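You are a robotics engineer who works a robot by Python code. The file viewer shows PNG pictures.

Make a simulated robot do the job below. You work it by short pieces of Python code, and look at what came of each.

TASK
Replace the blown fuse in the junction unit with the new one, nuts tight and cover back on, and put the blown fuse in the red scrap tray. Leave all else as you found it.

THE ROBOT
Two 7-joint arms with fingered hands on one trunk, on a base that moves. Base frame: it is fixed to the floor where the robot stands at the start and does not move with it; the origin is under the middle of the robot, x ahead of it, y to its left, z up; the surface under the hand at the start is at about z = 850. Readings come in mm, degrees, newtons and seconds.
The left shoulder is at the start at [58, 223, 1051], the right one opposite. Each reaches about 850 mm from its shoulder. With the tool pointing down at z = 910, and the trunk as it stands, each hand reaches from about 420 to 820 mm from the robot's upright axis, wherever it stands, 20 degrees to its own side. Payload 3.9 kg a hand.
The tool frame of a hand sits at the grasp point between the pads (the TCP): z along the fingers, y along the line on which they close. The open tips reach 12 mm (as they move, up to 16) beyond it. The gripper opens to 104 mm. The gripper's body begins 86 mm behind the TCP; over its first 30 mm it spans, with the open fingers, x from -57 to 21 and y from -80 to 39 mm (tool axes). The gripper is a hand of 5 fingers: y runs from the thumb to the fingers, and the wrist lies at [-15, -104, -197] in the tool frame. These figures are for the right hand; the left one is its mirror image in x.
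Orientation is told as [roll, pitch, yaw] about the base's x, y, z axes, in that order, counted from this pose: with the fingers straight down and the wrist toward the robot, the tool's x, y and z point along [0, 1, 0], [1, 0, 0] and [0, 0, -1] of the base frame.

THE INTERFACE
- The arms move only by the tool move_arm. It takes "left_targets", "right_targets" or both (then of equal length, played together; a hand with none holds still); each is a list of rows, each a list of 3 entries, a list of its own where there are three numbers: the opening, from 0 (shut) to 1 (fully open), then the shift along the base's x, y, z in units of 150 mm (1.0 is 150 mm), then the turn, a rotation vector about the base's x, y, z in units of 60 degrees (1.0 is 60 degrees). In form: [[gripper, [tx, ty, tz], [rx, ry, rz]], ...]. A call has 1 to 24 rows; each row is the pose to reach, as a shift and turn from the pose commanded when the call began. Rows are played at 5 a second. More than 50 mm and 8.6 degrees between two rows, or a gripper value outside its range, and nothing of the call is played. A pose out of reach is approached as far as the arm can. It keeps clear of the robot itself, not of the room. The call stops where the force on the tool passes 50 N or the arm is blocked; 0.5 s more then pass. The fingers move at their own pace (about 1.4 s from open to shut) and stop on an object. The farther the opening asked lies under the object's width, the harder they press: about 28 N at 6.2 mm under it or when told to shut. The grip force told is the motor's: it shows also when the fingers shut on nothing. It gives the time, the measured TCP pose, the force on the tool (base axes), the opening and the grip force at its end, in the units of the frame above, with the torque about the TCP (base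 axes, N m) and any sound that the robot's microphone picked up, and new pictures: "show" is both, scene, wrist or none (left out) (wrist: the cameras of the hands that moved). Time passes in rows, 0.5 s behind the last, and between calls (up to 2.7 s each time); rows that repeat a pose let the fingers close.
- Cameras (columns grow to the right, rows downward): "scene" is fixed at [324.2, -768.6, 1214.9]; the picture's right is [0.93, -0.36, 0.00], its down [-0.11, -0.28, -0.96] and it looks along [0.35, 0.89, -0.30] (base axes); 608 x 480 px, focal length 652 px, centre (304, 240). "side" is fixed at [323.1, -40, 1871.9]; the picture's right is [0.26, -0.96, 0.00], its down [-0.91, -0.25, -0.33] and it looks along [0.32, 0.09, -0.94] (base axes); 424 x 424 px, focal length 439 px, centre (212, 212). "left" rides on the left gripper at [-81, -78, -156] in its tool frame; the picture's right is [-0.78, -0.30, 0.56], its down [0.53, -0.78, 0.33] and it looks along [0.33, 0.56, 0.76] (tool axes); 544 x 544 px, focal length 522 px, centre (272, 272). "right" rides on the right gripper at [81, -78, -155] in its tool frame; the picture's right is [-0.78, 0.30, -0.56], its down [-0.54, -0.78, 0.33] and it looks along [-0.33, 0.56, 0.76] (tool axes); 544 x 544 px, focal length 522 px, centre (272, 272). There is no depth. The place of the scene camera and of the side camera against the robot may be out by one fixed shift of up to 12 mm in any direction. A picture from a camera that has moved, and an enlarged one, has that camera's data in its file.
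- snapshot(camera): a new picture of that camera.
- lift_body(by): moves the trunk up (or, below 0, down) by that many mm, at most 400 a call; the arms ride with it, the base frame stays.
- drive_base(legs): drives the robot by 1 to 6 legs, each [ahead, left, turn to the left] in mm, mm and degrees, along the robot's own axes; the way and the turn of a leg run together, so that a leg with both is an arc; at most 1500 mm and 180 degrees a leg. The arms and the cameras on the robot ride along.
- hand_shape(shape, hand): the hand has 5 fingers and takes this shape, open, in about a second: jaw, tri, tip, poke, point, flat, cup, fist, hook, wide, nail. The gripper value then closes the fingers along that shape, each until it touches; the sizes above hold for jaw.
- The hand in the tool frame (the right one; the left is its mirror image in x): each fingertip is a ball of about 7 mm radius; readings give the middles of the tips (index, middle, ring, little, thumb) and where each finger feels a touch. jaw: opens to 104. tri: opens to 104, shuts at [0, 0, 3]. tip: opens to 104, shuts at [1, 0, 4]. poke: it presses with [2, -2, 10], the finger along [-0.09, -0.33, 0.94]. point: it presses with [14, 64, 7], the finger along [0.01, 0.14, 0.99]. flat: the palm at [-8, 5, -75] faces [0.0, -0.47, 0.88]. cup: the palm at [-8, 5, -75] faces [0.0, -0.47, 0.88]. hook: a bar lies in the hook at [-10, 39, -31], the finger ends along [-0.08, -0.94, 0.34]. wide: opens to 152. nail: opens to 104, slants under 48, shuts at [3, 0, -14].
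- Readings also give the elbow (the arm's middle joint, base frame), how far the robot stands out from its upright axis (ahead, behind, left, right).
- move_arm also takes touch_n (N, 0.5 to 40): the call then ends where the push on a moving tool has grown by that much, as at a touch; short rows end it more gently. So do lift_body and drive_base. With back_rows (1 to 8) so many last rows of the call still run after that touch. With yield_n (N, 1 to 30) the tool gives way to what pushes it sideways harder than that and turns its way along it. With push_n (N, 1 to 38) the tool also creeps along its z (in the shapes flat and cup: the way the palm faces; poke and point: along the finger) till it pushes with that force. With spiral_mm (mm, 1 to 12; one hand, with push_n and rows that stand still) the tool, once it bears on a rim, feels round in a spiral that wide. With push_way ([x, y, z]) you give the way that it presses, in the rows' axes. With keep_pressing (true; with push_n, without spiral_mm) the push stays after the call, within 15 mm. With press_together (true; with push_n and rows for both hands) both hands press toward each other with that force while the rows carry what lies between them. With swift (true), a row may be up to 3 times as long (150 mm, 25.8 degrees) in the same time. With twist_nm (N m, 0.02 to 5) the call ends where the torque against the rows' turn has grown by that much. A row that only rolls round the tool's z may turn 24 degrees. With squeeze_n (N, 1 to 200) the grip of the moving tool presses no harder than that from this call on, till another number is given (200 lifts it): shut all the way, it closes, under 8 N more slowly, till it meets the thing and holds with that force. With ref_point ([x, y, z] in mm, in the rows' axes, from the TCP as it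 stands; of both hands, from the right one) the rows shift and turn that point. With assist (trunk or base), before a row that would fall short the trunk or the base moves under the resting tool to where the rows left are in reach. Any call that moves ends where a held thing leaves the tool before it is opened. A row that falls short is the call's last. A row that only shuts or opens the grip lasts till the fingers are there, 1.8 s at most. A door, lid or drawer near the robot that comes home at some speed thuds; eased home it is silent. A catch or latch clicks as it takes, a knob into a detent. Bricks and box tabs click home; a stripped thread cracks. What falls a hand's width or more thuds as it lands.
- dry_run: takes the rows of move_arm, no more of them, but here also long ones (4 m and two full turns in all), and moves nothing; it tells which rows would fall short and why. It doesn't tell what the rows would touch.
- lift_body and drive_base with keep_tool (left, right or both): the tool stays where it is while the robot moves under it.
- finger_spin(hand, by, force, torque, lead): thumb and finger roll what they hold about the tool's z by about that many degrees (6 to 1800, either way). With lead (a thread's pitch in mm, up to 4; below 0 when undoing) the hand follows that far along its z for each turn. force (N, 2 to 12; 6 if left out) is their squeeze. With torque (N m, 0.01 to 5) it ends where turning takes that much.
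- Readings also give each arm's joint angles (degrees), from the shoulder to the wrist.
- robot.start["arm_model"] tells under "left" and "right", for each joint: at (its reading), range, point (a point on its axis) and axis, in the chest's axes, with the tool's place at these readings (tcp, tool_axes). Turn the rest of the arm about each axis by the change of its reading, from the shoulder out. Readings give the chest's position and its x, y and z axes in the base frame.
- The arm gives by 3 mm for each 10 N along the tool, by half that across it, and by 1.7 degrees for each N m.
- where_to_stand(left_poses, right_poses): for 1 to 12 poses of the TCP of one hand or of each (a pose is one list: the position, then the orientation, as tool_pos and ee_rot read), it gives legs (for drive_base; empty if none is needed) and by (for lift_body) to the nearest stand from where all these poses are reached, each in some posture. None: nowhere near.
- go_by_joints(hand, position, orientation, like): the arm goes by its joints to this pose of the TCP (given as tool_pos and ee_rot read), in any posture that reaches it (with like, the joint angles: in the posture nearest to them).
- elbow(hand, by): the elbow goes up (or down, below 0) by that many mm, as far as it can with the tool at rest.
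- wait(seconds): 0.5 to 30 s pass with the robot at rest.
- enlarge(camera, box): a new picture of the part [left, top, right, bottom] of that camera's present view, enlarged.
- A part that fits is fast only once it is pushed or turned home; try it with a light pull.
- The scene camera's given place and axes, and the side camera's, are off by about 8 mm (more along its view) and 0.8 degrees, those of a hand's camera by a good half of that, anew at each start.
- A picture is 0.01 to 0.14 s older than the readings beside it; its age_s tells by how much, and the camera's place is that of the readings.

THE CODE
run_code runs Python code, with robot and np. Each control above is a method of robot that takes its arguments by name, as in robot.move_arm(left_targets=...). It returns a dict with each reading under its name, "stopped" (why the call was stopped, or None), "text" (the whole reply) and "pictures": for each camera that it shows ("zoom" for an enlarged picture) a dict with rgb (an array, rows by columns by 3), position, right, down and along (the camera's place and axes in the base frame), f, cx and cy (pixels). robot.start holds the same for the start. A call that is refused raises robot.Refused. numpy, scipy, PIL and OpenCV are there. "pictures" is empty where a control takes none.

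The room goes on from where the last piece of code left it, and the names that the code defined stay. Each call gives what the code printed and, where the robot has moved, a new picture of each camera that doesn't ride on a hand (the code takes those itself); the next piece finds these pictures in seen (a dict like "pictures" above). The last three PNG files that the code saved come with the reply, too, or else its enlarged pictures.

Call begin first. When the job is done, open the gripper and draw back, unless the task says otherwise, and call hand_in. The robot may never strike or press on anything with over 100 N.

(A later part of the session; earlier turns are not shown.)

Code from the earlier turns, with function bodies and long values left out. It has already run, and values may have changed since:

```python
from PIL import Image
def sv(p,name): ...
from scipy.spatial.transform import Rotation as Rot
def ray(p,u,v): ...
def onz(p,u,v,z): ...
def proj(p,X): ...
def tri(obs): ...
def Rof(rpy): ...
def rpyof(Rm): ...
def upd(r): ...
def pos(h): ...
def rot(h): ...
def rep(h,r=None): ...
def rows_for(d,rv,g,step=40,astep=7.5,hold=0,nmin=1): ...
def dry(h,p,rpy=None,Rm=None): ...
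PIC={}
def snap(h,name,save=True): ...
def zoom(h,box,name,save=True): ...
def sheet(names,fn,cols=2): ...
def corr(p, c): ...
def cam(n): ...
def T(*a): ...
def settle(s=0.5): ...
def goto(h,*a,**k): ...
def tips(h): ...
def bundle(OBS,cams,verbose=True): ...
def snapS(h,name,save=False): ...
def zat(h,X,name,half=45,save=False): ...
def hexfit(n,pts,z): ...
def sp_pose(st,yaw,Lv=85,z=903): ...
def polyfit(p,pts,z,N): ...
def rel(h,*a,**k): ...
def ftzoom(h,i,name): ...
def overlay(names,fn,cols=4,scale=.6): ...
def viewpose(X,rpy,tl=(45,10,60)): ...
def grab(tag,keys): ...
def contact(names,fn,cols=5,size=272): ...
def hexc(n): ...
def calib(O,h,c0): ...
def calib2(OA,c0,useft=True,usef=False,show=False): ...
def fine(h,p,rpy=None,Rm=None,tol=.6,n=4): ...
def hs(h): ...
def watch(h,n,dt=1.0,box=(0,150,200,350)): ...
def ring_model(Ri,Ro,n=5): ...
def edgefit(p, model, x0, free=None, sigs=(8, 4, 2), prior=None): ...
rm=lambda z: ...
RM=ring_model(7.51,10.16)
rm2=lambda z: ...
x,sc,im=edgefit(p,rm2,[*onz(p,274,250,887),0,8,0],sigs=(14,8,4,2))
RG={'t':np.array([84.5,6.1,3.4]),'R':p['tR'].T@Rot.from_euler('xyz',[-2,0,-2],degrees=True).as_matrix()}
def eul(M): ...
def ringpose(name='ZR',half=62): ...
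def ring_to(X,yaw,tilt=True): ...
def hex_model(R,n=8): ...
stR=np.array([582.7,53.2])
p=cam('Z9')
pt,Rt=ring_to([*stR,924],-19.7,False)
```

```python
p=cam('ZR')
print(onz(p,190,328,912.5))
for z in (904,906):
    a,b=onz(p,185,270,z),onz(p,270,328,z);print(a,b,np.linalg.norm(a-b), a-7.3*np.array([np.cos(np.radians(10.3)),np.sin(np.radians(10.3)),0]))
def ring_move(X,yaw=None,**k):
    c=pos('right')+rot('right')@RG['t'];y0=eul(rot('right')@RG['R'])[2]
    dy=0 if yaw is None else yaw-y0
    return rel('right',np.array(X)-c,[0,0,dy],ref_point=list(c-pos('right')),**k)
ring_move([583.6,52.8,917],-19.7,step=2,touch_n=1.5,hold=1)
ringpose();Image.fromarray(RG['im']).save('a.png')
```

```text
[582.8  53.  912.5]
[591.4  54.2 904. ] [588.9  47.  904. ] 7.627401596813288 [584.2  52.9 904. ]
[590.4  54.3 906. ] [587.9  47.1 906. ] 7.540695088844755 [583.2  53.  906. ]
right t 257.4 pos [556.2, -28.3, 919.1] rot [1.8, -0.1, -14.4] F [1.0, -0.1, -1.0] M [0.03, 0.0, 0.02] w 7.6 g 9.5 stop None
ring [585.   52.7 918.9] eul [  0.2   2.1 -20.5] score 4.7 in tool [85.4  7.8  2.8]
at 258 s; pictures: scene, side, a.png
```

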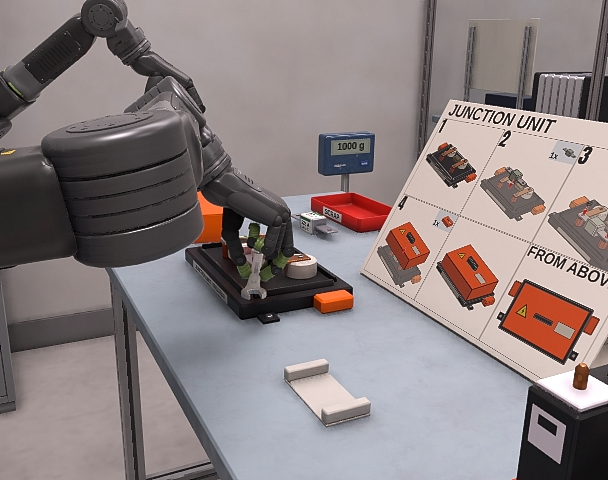

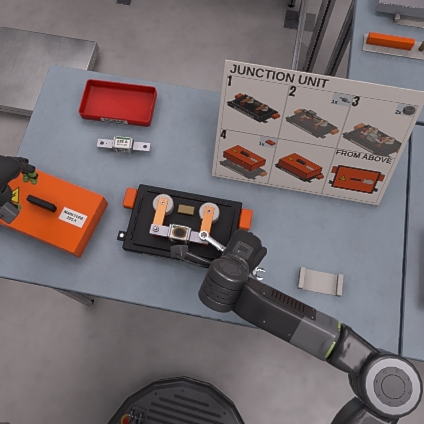

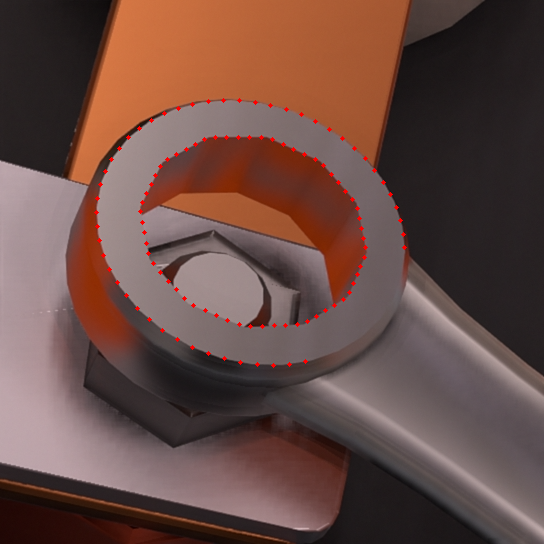

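```python
nutR=np.array([583.3,52.9])
ims=[]
for z in (915,912,908):
    ring_move([*nutR,z],-19.7,step=1.5,hold=1,touch_n=2.5)
    ringpose();ims.append(RG['im'])
Image.fromarray(np.hstack(ims)).save('a.png')
```

```text
right t 258.9 pos [556.5, -28.1, 913.6] rot [1.8, 0.0, -14.0] F [-0.5, 0.0, -0.7] M [-0.01, 0.01, 0.01] w 7.2 g 9.7 stop None
ring [583.7  52.5 917.9] eul [  2.4   2.4 -18.6] score 4.5 in tool [84.9  6.7 -1.5]
right t 261.0 pos [555.7, -28.4, 907.9] rot [1.8, 0.0, -14.6] F [-1.0, -0.3, -0.1] M [-0.02, 0.0, -0.01] w 6.6 g 9.1 stop None
ring [644.1  42.7 787. ] eul [  5.6 -39.1 -42.5] score 4.1 in tool [ 87.   67.8 123.7]
right t 262.3 pos [555.6, -28.4, 907.8] rot [1.8, 0.0, -14.5] F [-0.1, 0.3, 0.6] M [-0.03, 0.0, 0.0] w 0.2 g 9.6 stop stopped in row 1 (right hand): the held thing left the tool; the commanded pose is now the measured one
right t 262.3 pos [555.6, -28.4, 907.8] rot [1.8, 0.0, -14.5] F [-0.1, 0.3, 0.6] M [-0.03, 0.0, 0.0] w 0.2 g 9.6 stop stopped in row 1 (right hand): the held thing left the tool; the commanded pose is now the measured one
ring [626.7  46.  823.9] eul [-20.8 -39.3 -33.2] score 4.2 in tool [87.2 50.2 86.6]
at 263 s; pictures: scene, side, a.png
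```

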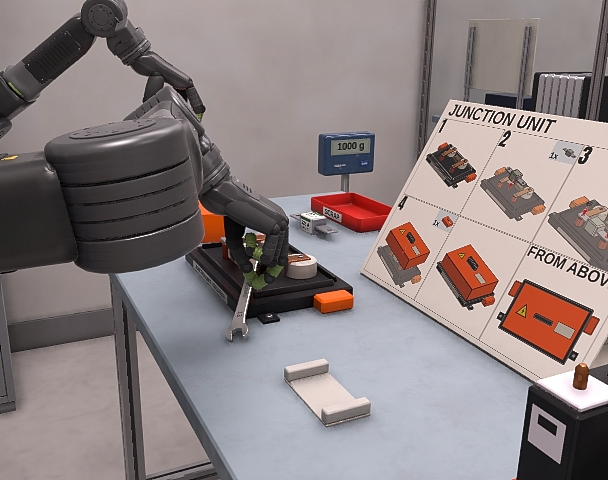

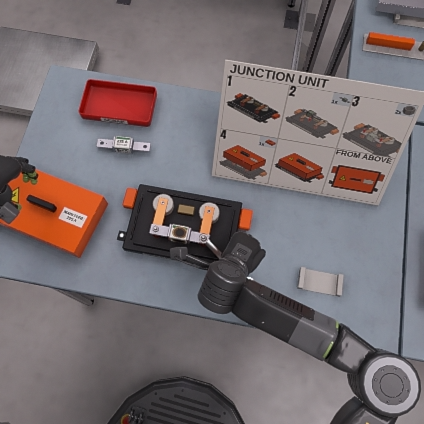

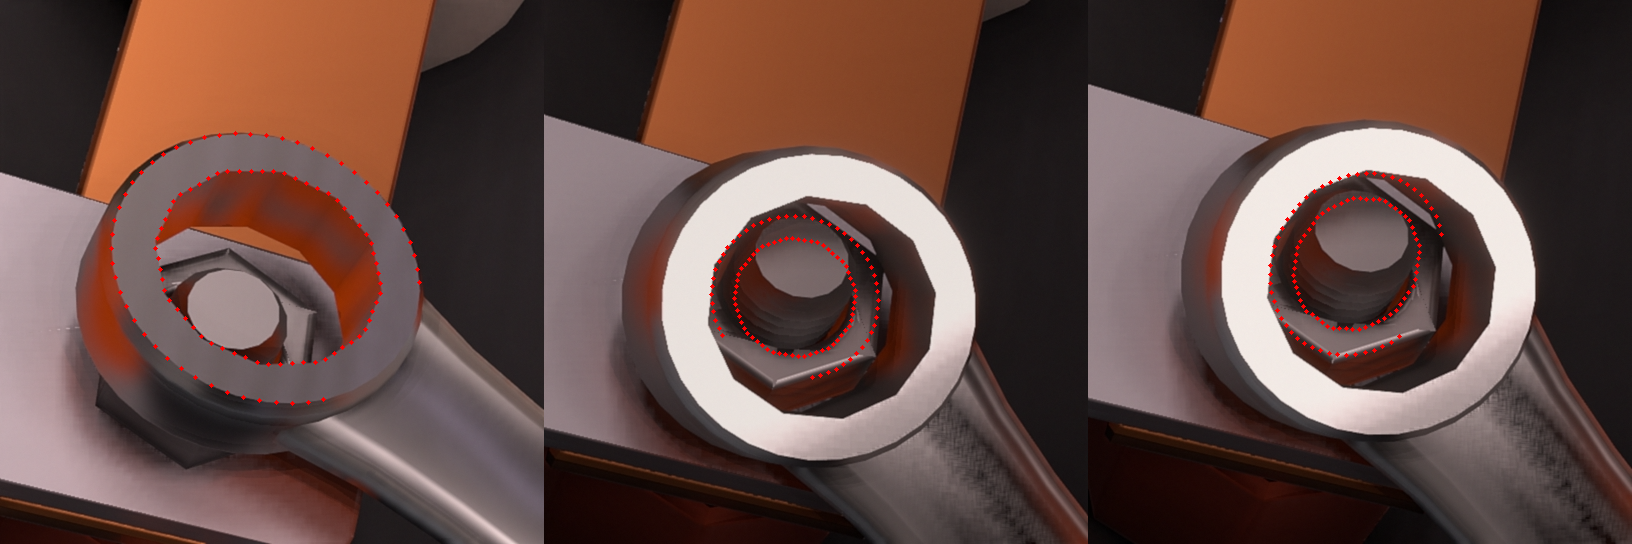

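```python
snap('right','a1',False);zoom('scene',[195,225,335,355],'b');print(tips('right'))
rel('right',[0,0,25],step=8,touch_n=3)
rel('right',g=0.4,hold=1,squeeze_n=200)
snapS('right','R21');sheet(['a1','R21'],'a.png');zoom('scene',[195,225,335,355],'c')
```

```text
[[560.7 -22.2 904.6]
 [555.3 -38.7 903. ]
 [542.2 -53.7 969.9]
 [539.8 -63.4 975.1]
 [552.  -27.2 905.3]]
right t 264.2 pos [554.2, -25.8, 932.3] rot [1.8, 0.0, -14.5] F [-0.3, 0.2, -0.6] M [0.0, 0.0, 0.03] w 0.2 g 10.0 stop None
right t 265.6 pos [554.3, -25.7, 932.3] rot [1.8, 0.0, -14.5] F [0.6, 0.5, -0.2] M [0.02, 0.0, 0.01] w 40.9 g 0.1 stop None
at 266 s; pictures: scene, side, b.png, a.png, c.png
```

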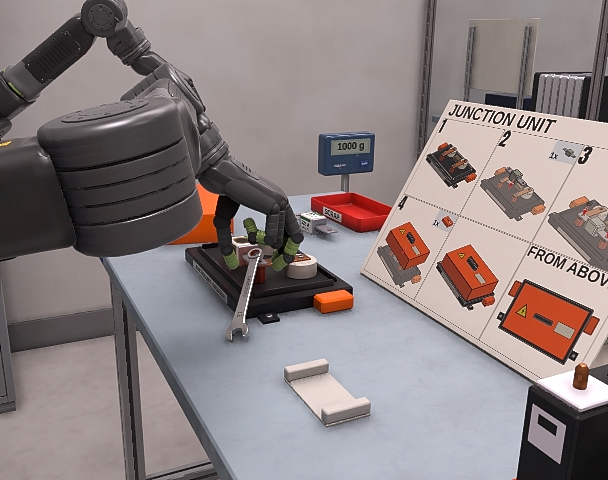

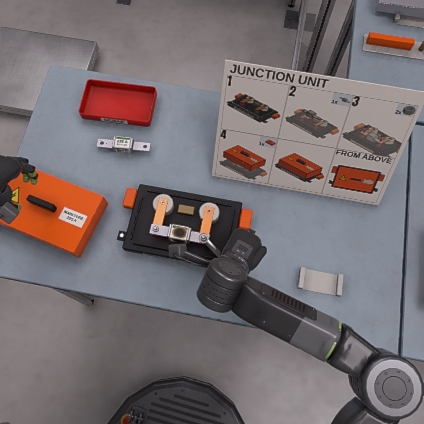

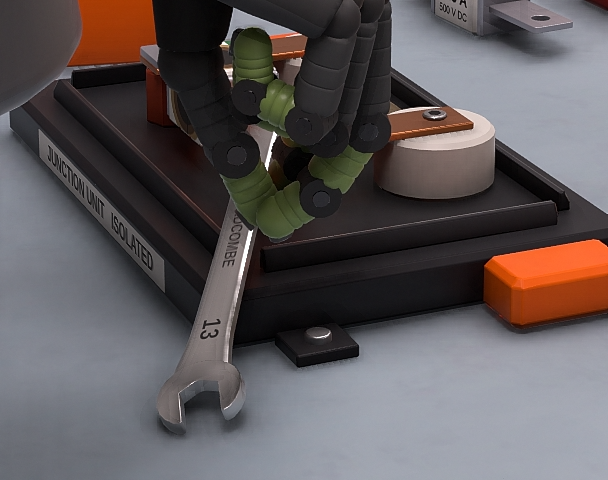

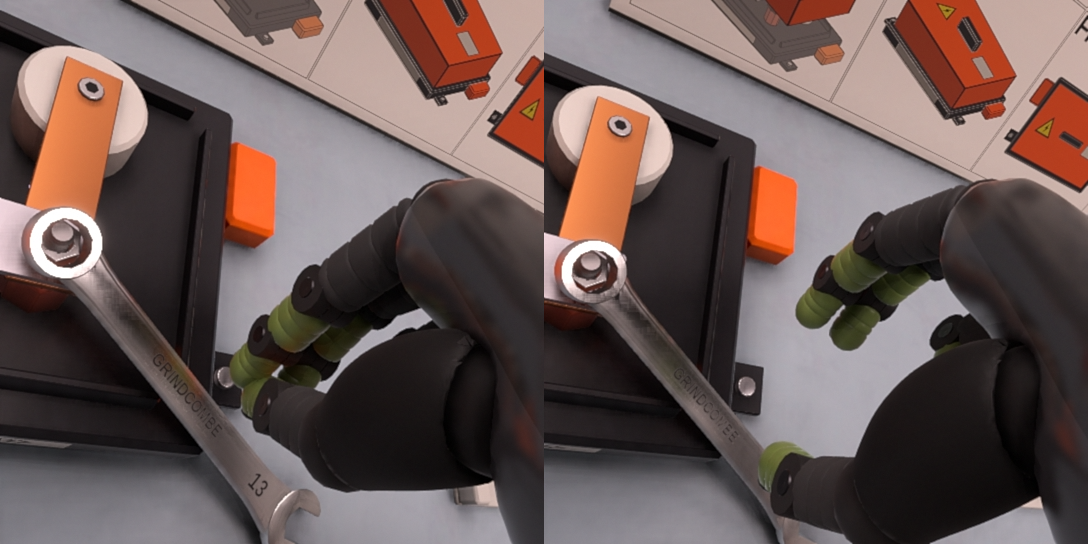

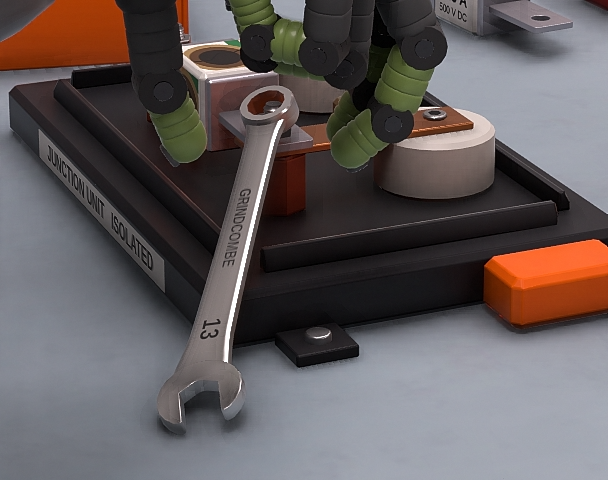

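```python
PIC['R22']=PIC['a1']
goto('right',[560,10,960],[0,0,-14]);snapS('right','R23');zat('right',[583,53,908],'Z10',55)
goto('right',[520,-10,960],[0,0,30]);snapS('right','R24');zat('right',[583,53,908],'Z11',55)
goto('right',[500,-30,945],[0,0,-30]);snapS('right','R25')
sheet(['R23','R24','R25'],'a.png',3);sheet(['Z10','Z11'],'b.png')
```

```text
right t 267.9 pos [559.6, 9.2, 961.7] rot [0.1, 0.2, -14.0] F [0.1, -0.4, -0.8] M [0.03, -0.01, 0.02] w 41.1 g 0.0 stop None
right t 270.8 pos [521.5, -9.7, 960.3] rot [-0.2, -0.1, 30.0] F [0.6, 0.3, 0.7] M [0.03, 0.0, 0.04] w 41.1 g 0.0 stop None
right t 274.4 pos [499.8, -29.2, 944.5] rot [0.2, 0.3, -30.2] F [-0.6, 0.2, -0.4] M [-0.03, 0.01, 0.0] w 41.1 g 0.0 stop None
at 275 s; pictures: scene, side, a.png, b.png
```

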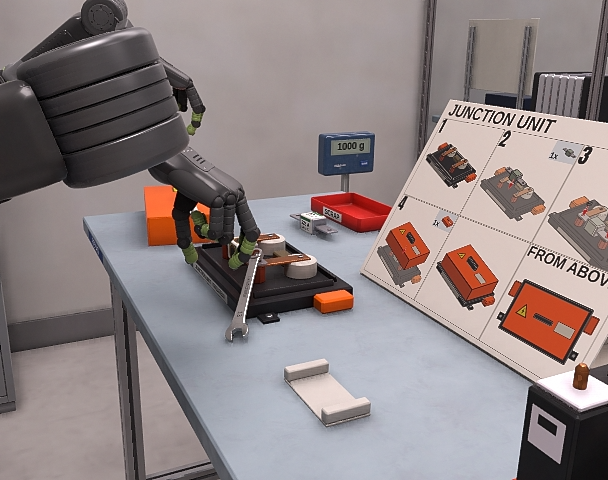

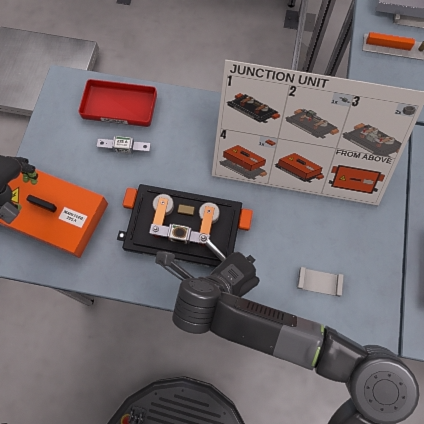

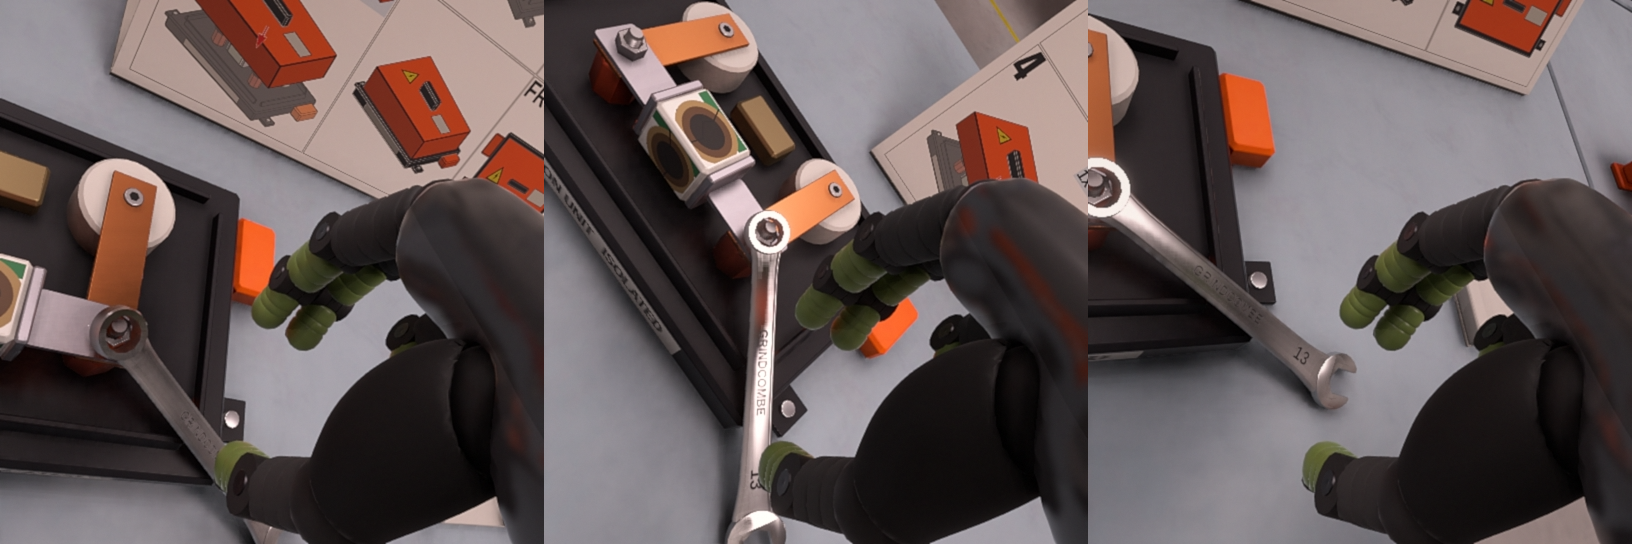

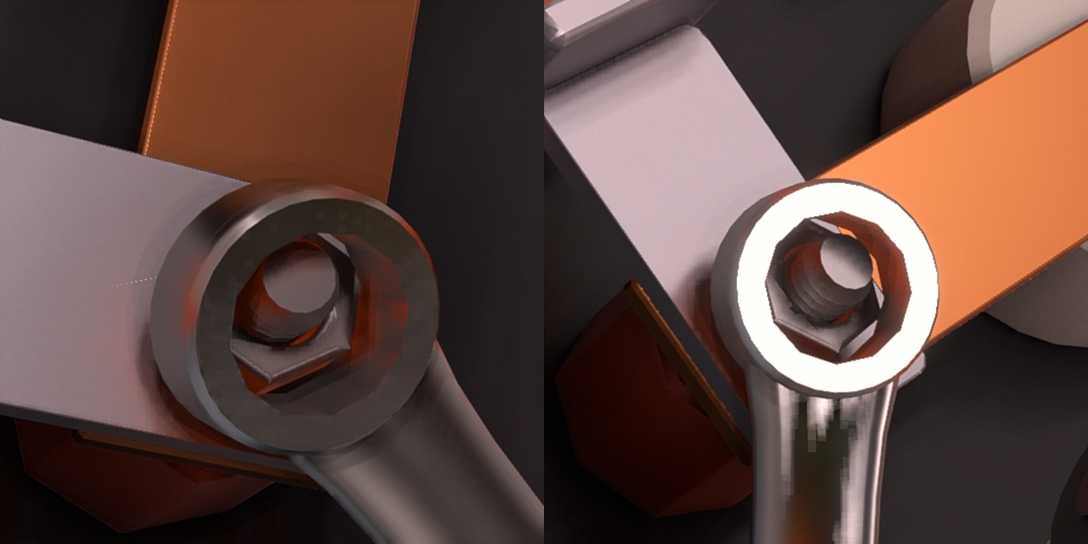

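```python
print('stud');T(('Z10',302,281),('Z11',302,262))
print('nut corner');T(('Z10',271,379),('Z11',232,318));T(('Z10',348,344),('Z11',294,352))
print('ring');rc=T(('Z10',318,325),('Z11',294,286))
print('13');m13=T(('R22',258,485),('R24',214,479),('R25',214,355))
print('G');mG=T(('R22',159,360),('R24',218,334),('R25',113,271))
print('E');mE=T(('R22',216,430),('R24',217,412),('R25',170,319))
d=m13-rc;print(np.linalg.norm(d),np.degrees(np.arctan2(d[1],d[0]))+90,np.degrees(np.arcsin(d[2]/np.linalg.norm(d))))
ims=[]
for n in ('Z10','Z11'):
    x,sc,im=edgefit(cam(n),rm2,[*rc,22,0,-28],sigs=(6,4,2));print(np.round(x,1),sc);ims.append(im)
Image.fromarray(np.hstack(ims)).save('a.png')
```

```text
stud
[581.3  52.  914.5] [[5.1, -2.6], [-4.6, -1.0]]
nut corner
[574.7  50.9 908.8] [[5.2, -2.7], [-4.8, -1.1]]
[579.6  45.2 908. ] [[5.2, -2.8], [-4.8, -1.1]]
ring
[577.8  50.1 915.7] [[6.3, -3.3], [-5.7, -1.3]]
13
[527.9 -49.  869.2] [[1.9, -0.5], [-1.5, -0.1], [-0.4, -0.4]]
G
[558.9   9.3 893.4] [[1.3, 1.3], [0.6, 0.1], [-1.9, -0.4]]
E
[543.3 -22.6 878.6] [[1.1, 0.1], [-1.2, -0.0], [-0.1, -0.8]]
120.27006289967984 -26.724571322362138 -22.741641380070124
[577.3  50.5 916.4  22.3 -13.2 -32.4] 4.226771846471409
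[579.7  49.8 914.   21.6 -14.3 -32.5] 5.428040585595871
at 275 s; pictures: a.png
```

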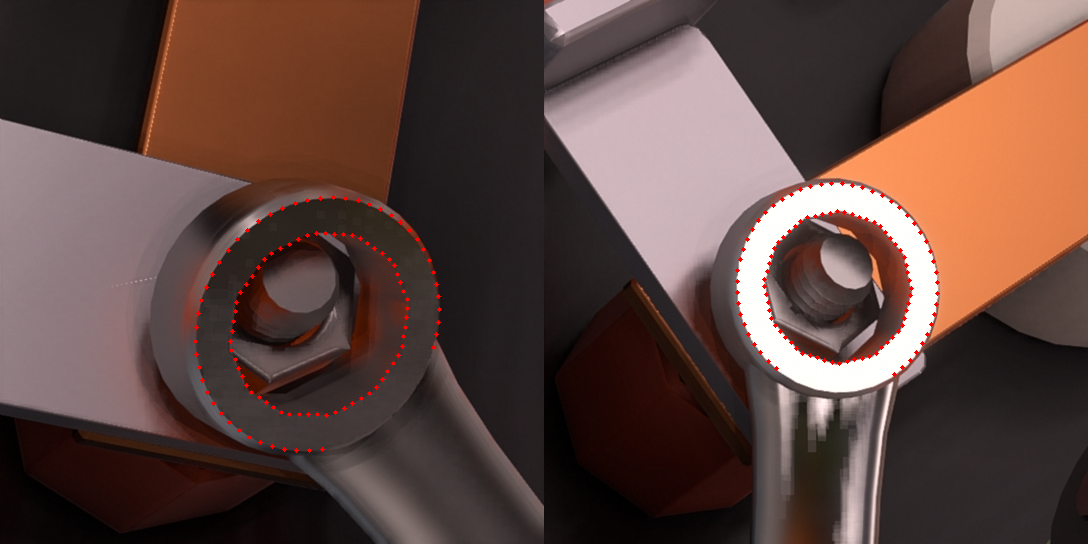

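```python
Ms=Rot.from_euler('xyz',[22.5,-13.7,-32.4],degrees=True).as_matrix()
sy=Ms[:,1];sx=Ms[:,0];sz=Ms[:,2]
Rt=np.array([sy,sx,-sz]).T;print(rpyof(Rt))
# shank top point 104 mm from the ring
top=m13+(120.3-104)*sy
pg=top+1.0*sz-2.2*sz+1.5*sz;print(top,pg)
dry('right',pg+40*sz,Rm=Rt);dry('right',pg,Rm=Rt)
pre=pg+35*sz
goto('right',pre+[0,0,20],Rm=Rt,g=0.3,step=20,astep=5)
goto('right',pre,Rm=Rt,step=10)
snapS('right','R26',True);zoom('scene',[175,225,335,365],'b');print(tips('right'))
```

```text
[ 22.5 -13.7 -32.4]
[534.7 -35.5 875.3] [534.6 -35.5 875.5]
every row is in reach
right fingertips at the last pose, as now bent (base frame): [[548.0, -51.0, 917.0], [540.0, -66.0, 910.0], [481.0, -73.0, 950.0], [473.0, -84.0, 951.0], [497.0, -29.0, 901.0]]
every row is in reach
right fingertips at the last pose, as now bent (base frame): [[563.0, -43.0, 881.0], [556.0, -57.0, 874.0], [497.0, -65.0, 914.0], [489.0, -75.0, 915.0], [512.0, -20.0, 865.0]]
right t 277.4 pos [520.9, -42.2, 927.0] rot [22.5, -13.7, -32.7] F [-0.7, -0.2, -0.2] M [0.05, 0.0, -0.01] w 31.7 g 0.0 stop None
right t 278.7 pos [521.9, -42.3, 907.9] rot [22.9, -13.6, -32.3] F [0.2, 0.9, 0.3] M [0.0, -0.01, -0.05] w 31.7 g 0.0 stop None
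[[545.9 -45.3 913.1]
 [538.1 -60.2 906.2]
 [483.6 -70.4 945.6]
 [476.1 -80.3 948.4]
 [503.6 -29.2 899. ]]
at 280 s; pictures: scene, side, R26.png, b.png
```

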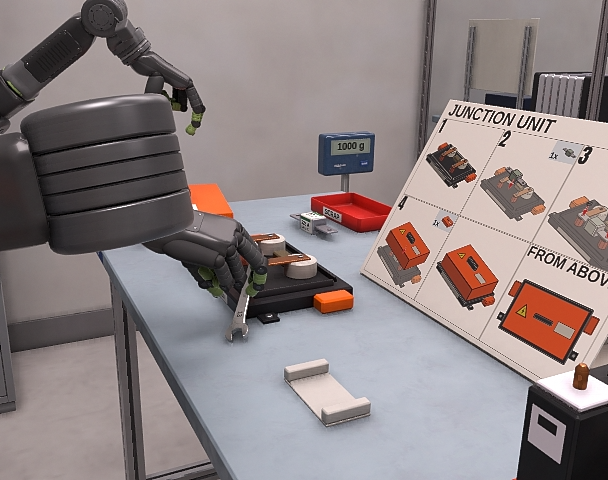

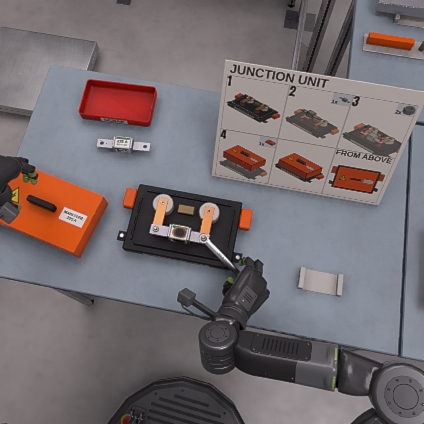

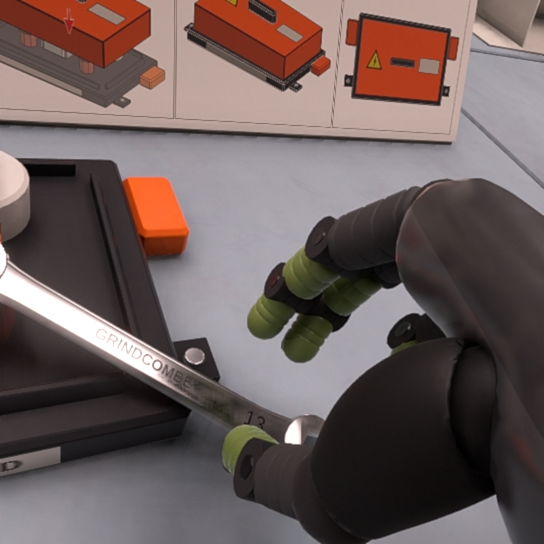

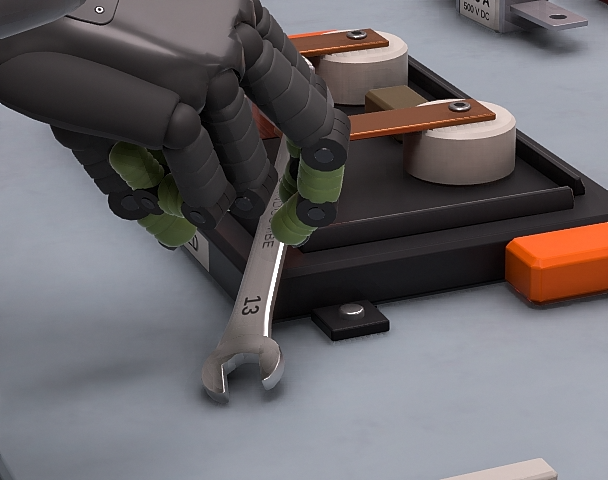

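```python
dry('left',[560,200,965],[0,0,-75])
goto('left',[560,260,1000],[0,0,-50],g=0.8)
goto('left',[560,200,965],[0,0,-75])
goto('right',pg,Rm=Rt,step=4,touch_n=3,hold=1)
fine('right',pg,Rm=Rt,tol=.8,n=2)
snapS('right','R27');snapS('left','L11');zat('left',[582,53,908],'ZL1',50);sheet(['R27','R19','L11','ZL1'],'a.png');hs('right');zoom('scene',[175,245,315,365],'b')
```

```text
every row is in reach
left fingertips at the last pose, as now bent (base frame): [[558.0, 168.0, 960.0], [576.0, 172.0, 960.0], [581.0, 213.0, 1020.0], [591.0, 217.0, 1025.0], [551.0, 230.0, 961.0]]
left t 281.9 pos [558.7, 258.0, 998.4] rot [0.3, 0.1, -50.1] F [0.8, -0.1, 0.6] M [0.01, 0.0, 0.01] w 83.4 g 0.0 stop None
left t 283.7 pos [559.7, 202.1, 964.4] rot [-0.1, 0.0, -75.1] F [-0.6, -0.1, 0.5] M [0.01, 0.03, 0.01] w 83.4 g 0.1 stop None
right t 286.5 pos [534.0, -36.7, 874.5] rot [22.3, -13.6, -32.2] F [0.8, 0.3, 0.7] M [-0.01, 0.01, -0.03] w 31.7 g 0.0 stop None
right t 288.6 pos [534.5, -35.9, 876.1] rot [22.7, -14.0, -32.7] F [1.5, 0.3, 0.0] M [0.0, 0.04, -0.01] w 31.7 g 0.1 stop None
  tips [[9.2, 23.0, 3.8], [-8.9, 22.7, 3.8], [-25.2, -7.5, -55.0], [-35.5, -7.9, -62.5], [-0.3, -23.4, 3.3]] 
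  touch None
at 290 s; pictures: scene, side, a.png, b.png
```

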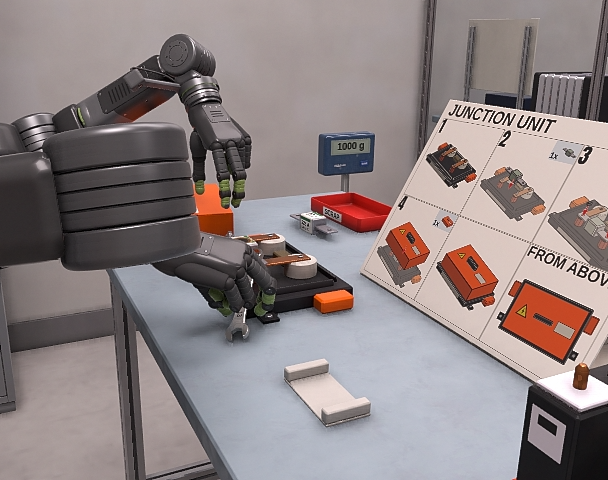

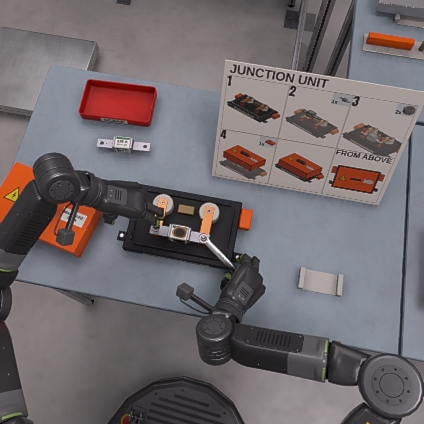

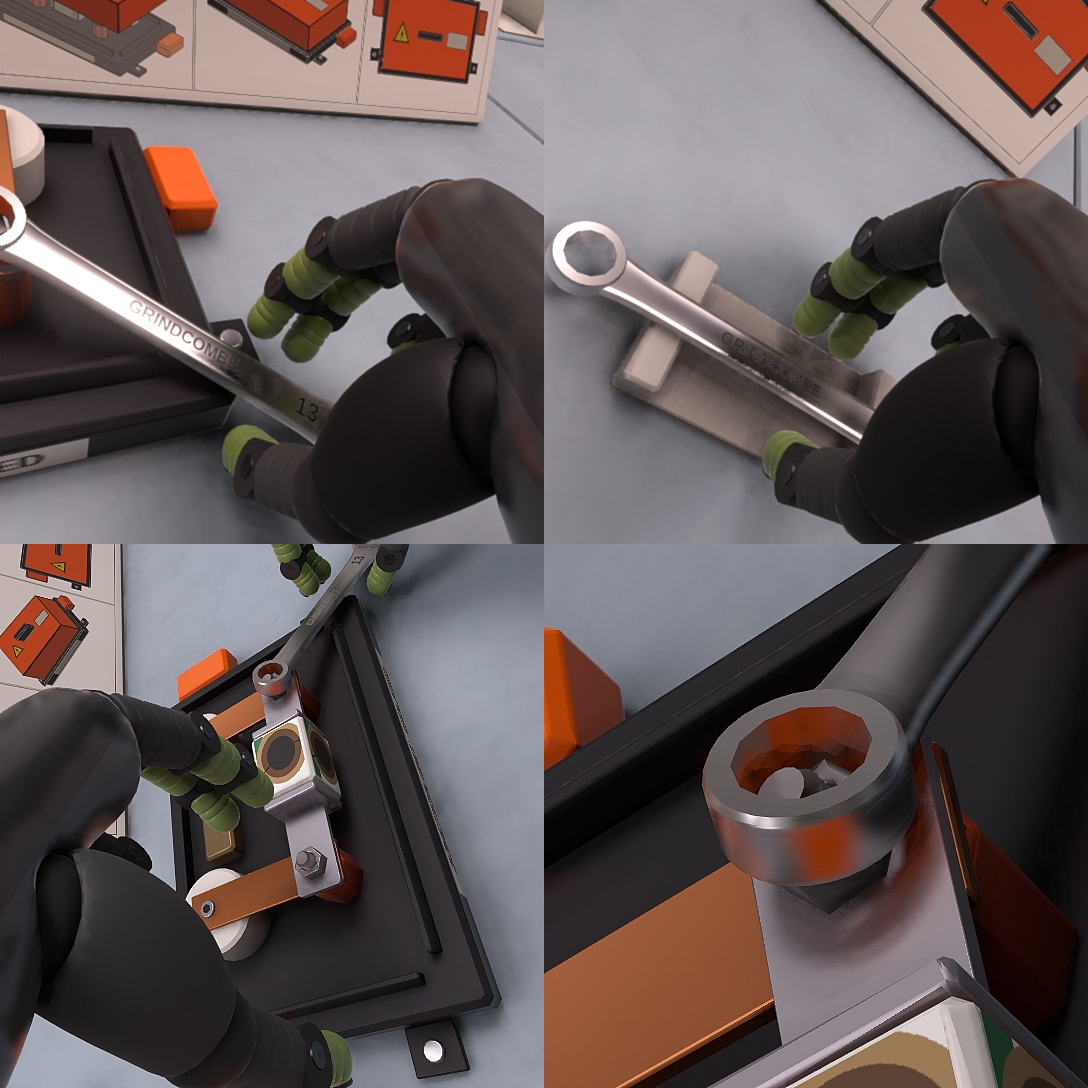

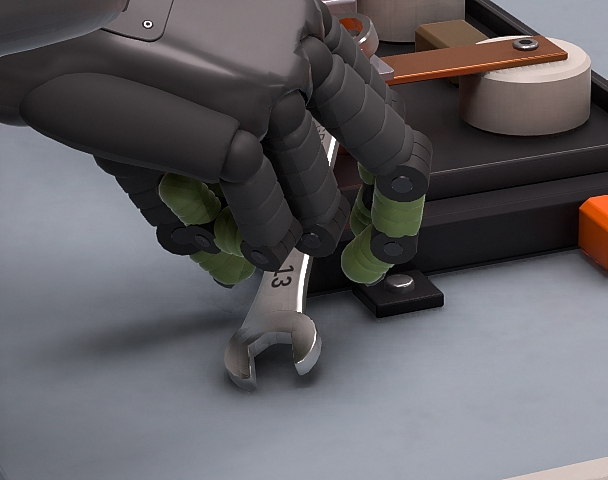

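```python
rel('right',g=0.0,hold=2,squeeze_n=4)
def touchavg(h,n=5,idx=(0,1,4)):
    A=[];B=[]
    for i in range(n):
        r=settle();t=r.get(h+'_touch') or [None]*5
        A.append([t[j] if t[j] is not None else [np.nan]*3 for j in idx]);B.append([r[h+'_fingertips'][j] for j in idx])
    A=np.array(A,float);B=np.array(B,float)
    print('  tips',np.round(B.mean(0),1).tolist(),'\n  touch',np.round(np.nanmean(A,0),1).tolist(),'n',(~np.isnan(A[:,:,0])).sum(0),'w',r[h+'_grip_width'],r[h+'_grasp_force'])
touchavg('right',4)
snap('right','R28',False);zat('left',pos('right'),'ZL2',50);sheet(['R28','ZL2'],'a.png');zoom('scene',[190,265,290,355],'b')
```

```text
right t 292.2 pos [534.5, -35.8, 875.8] rot [22.7, -14.0, -32.7] F [-0.2, 0.0, -0.1] M [0.0, -0.03, 0.04] w 10.0 g 4.0 stop None
  tips [[8.8, 7.4, 3.8], [-8.5, 5.3, 3.4], [-0.0, -9.8, 1.9]] 
  touch [[8.6, 7.4, -6.0], [-8.8, 1.0, -1.4], [2.2, -5.2, 0.1]] n [1 4 4] w 3.6 2.7
at 294 s; pictures: scene, side, a.png, b.png
```

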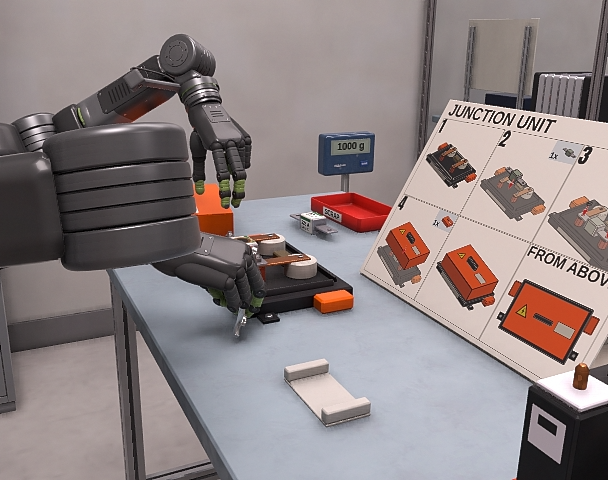

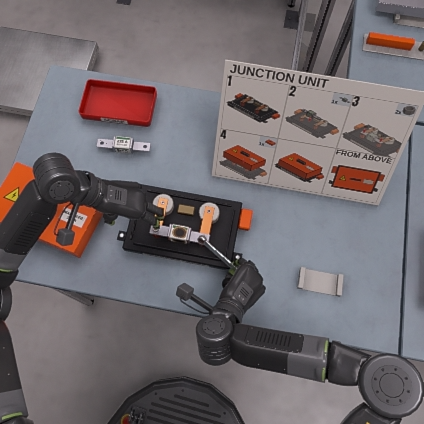

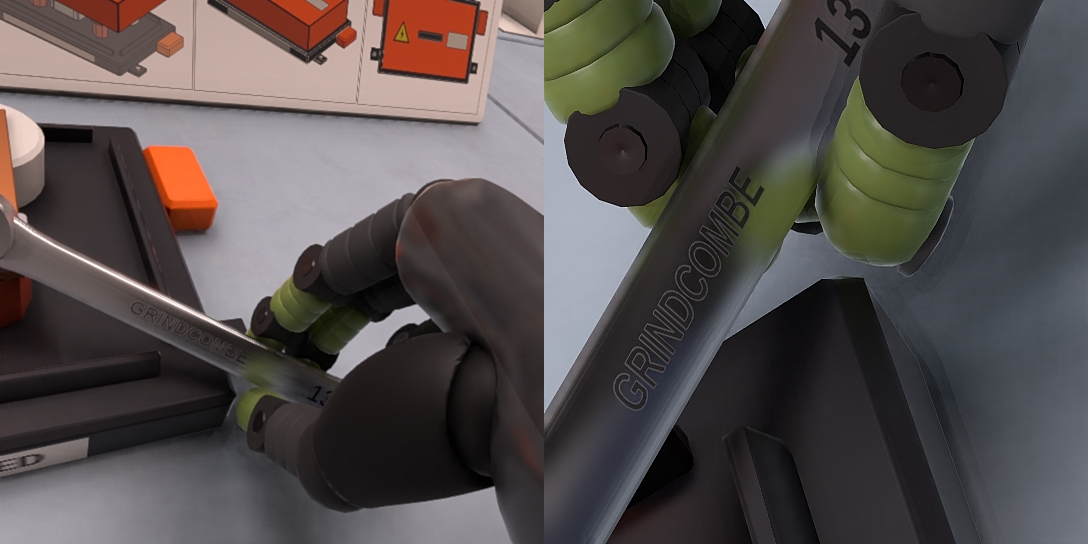

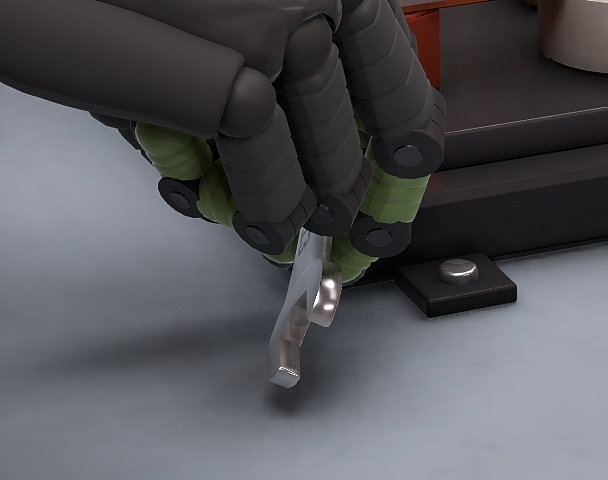

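```python
zat('left',[582,53,908],'a1',50)
for g in (0.07,0.11,0.16,0.3): rel('right',g=g,hold=1,quiet=True)
settle(1);zat('left',[582,53,908],'a2',50);snap('right','R29',False);zat('left',pos('right'),'ZL3',50)
sheet(['a1','a2','R29','ZL3'],'a.png');zoom('scene',[190,265,290,355],'b')
```

```text
at 299 s; pictures: scene, side, a.png, b.png
```

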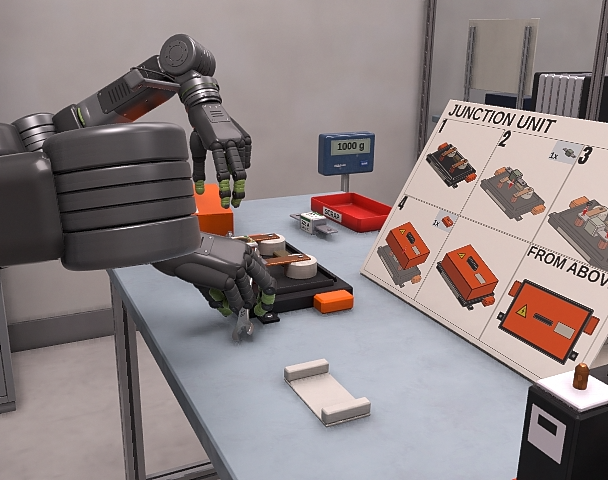

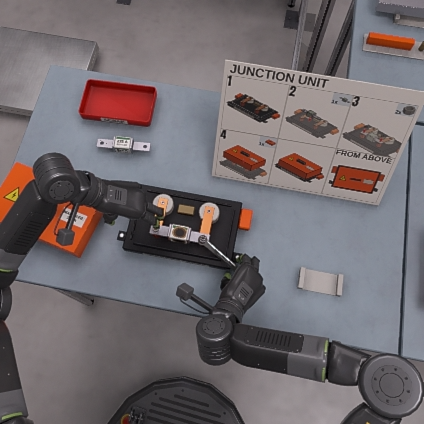

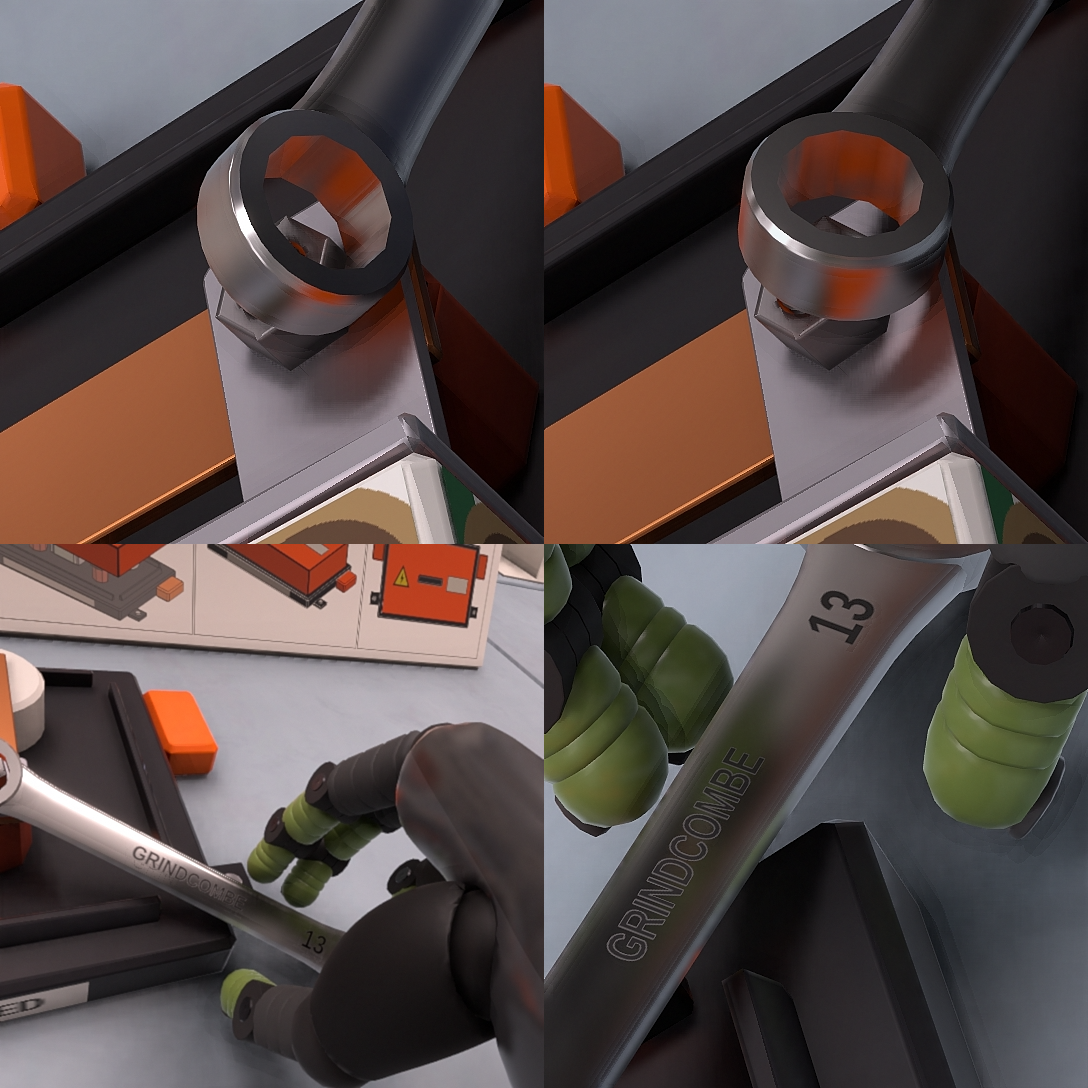

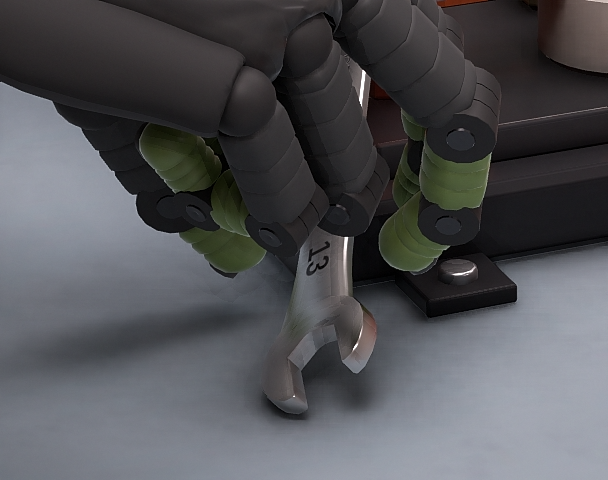

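```python
def shifted(n,pairs):
    p=dict(cam(n));d=[]
    for X,uv in pairs:
        o,dd=ray(p,*uv);Y=o+dd*((X-o)@dd);d.append(X-Y)
    print(n,'shift',np.round(d,1).tolist());p['position']=p['position']+np.mean(d,0);return p
tp=tips('right')
pl=shifted('ZL3',[(tp[0],(67,222)),(tp[4],(440,225))])
pr=shifted('R29',[(tp[0],(267,317)),(tp[1],(300,344))])
Mk={}
for k,a,b in (('13',(298,72),(314,398)),('E',(200,215),(241,356)),('G',(84,399),(139,311))):
    X,e=tri([(pl,*a),(pr,*b)]);Mk[k]=X;print(k,X,e,'tool',(X-pos('right'))@rot('right'))
p=cam('a2');c0=onz(p,306,182,918)
for e0 in ((22,-35,-35),(25,-30,-45)):
    x,sc,im=edgefit(p,rm2,[*c0,*e0],sigs=(8,4,2));print(np.round(x,1),sc)
    M=Rot.from_euler('xyz',x[3:6],degrees=True).as_matrix();print('normal',np.round(M[:,2],2).tolist(),'in tool',np.round(M[:,2]@rot('right'),2).tolist())
Image.fromarray(im).save('a.png')
```

```text
ZL3 shift [[-2.0, -1.4, 1.0], [-4.1, -2.6, 2.0]]
R29 shift [[-1.7, -0.5, -1.0], [-1.4, -1.2, -0.2]]
13 [526.9 -50.2 875.5] [array([3.2, 0.8]), array([ 0.2, -1.1])] tool [-15.2   1.1  -5.4]
E [539.1 -23.1 887.3] [array([-0.3,  0.1]), array([-0. ,  0.2])] tool [16.8 -0.2 -5.6]
G [551.3   9.5 900.1] [array([6.5, 2. ]), array([ 0.7, -2.3])] tool [53.6 -4.3 -5.6]
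[569.2  57.6 921.9  32.9 -26.5 -48.2] 3.7623245645259136
normal [-0.65, -0.08, 0.75] in tool [-0.06, -0.31, -0.95]
[571.5  53.2 917.5  25.2 -33.  -35.9] 4.045667018458371
normal [-0.65, -0.06, 0.76] in tool [-0.03, -0.32, -0.95]
at 299 s; pictures: a.png
```

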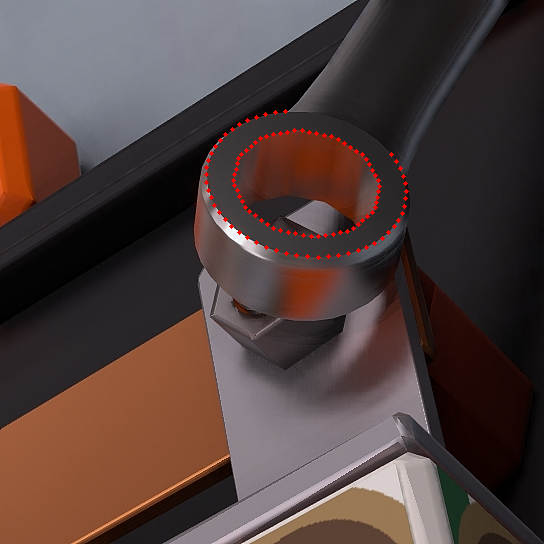

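```python
sy=Mk['G']-Mk['13'];sy/=np.linalg.norm(sy);sz=np.array([-0.65,-0.06,0.76]);sz-=sy*(sz@sy);sz/=np.linalg.norm(sz);sx=np.cross(sy,sz)
Rt=np.array([sy,sx,-sz]).T;print(rpyof(Rt))
cen=Mk['13']+19*sy-2.2*sz
pg=cen-Rt@np.array([0,-1.0,3.6]);print(cen,pg,pos('right'))
dry('right',pg,Rm=Rt)
goto('right',pg,Rm=Rt,step=2,astep=3,touch_n=3,hold=1)
fine('right',pg,Rm=Rt,tol=.8,n=2)
snap('right','R30',False);zat('left',pos('right')+[5,10,0],'ZL4',60);sheet(['R30','ZL4'],'a.png');zoom('scene',[190,265,290,355],'b');print(tips('right'))
```

```text
[ 25.  -32.7 -36.4]
[535.  -33.6 880.5] [533.4 -34.3 883.8] [534.5 -35.9 876. ]
every row is in reach
right fingertips at the last pose, as now bent (base frame): [[556.0, -37.0, 897.0], [549.0, -52.0, 890.0], [485.0, -55.0, 914.0], [477.0, -64.0, 914.0], [521.0, -22.0, 869.0]]
right t 301.6 pos [534.7, -33.3, 882.9] rot [25.0, -32.5, -36.4] F [-0.2, 0.3, -0.5] M [0.05, -0.02, 0.0] w 29.5 g 0.0 stop None
right t 303.8 pos [532.7, -33.6, 884.2] rot [25.1, -32.5, -36.2] F [0.1, 0.5, 0.7] M [0.04, 0.03, -0.02] w 29.5 g 0.1 stop None
[[553.9 -37.4 897. ]
 [547.3 -52.4 890.2]
 [483.2 -55.  914.2]
 [475.1 -64.2 914. ]
 [517.9 -22.5 870.1]]
at 304 s; pictures: scene, side, a.png, b.png
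```

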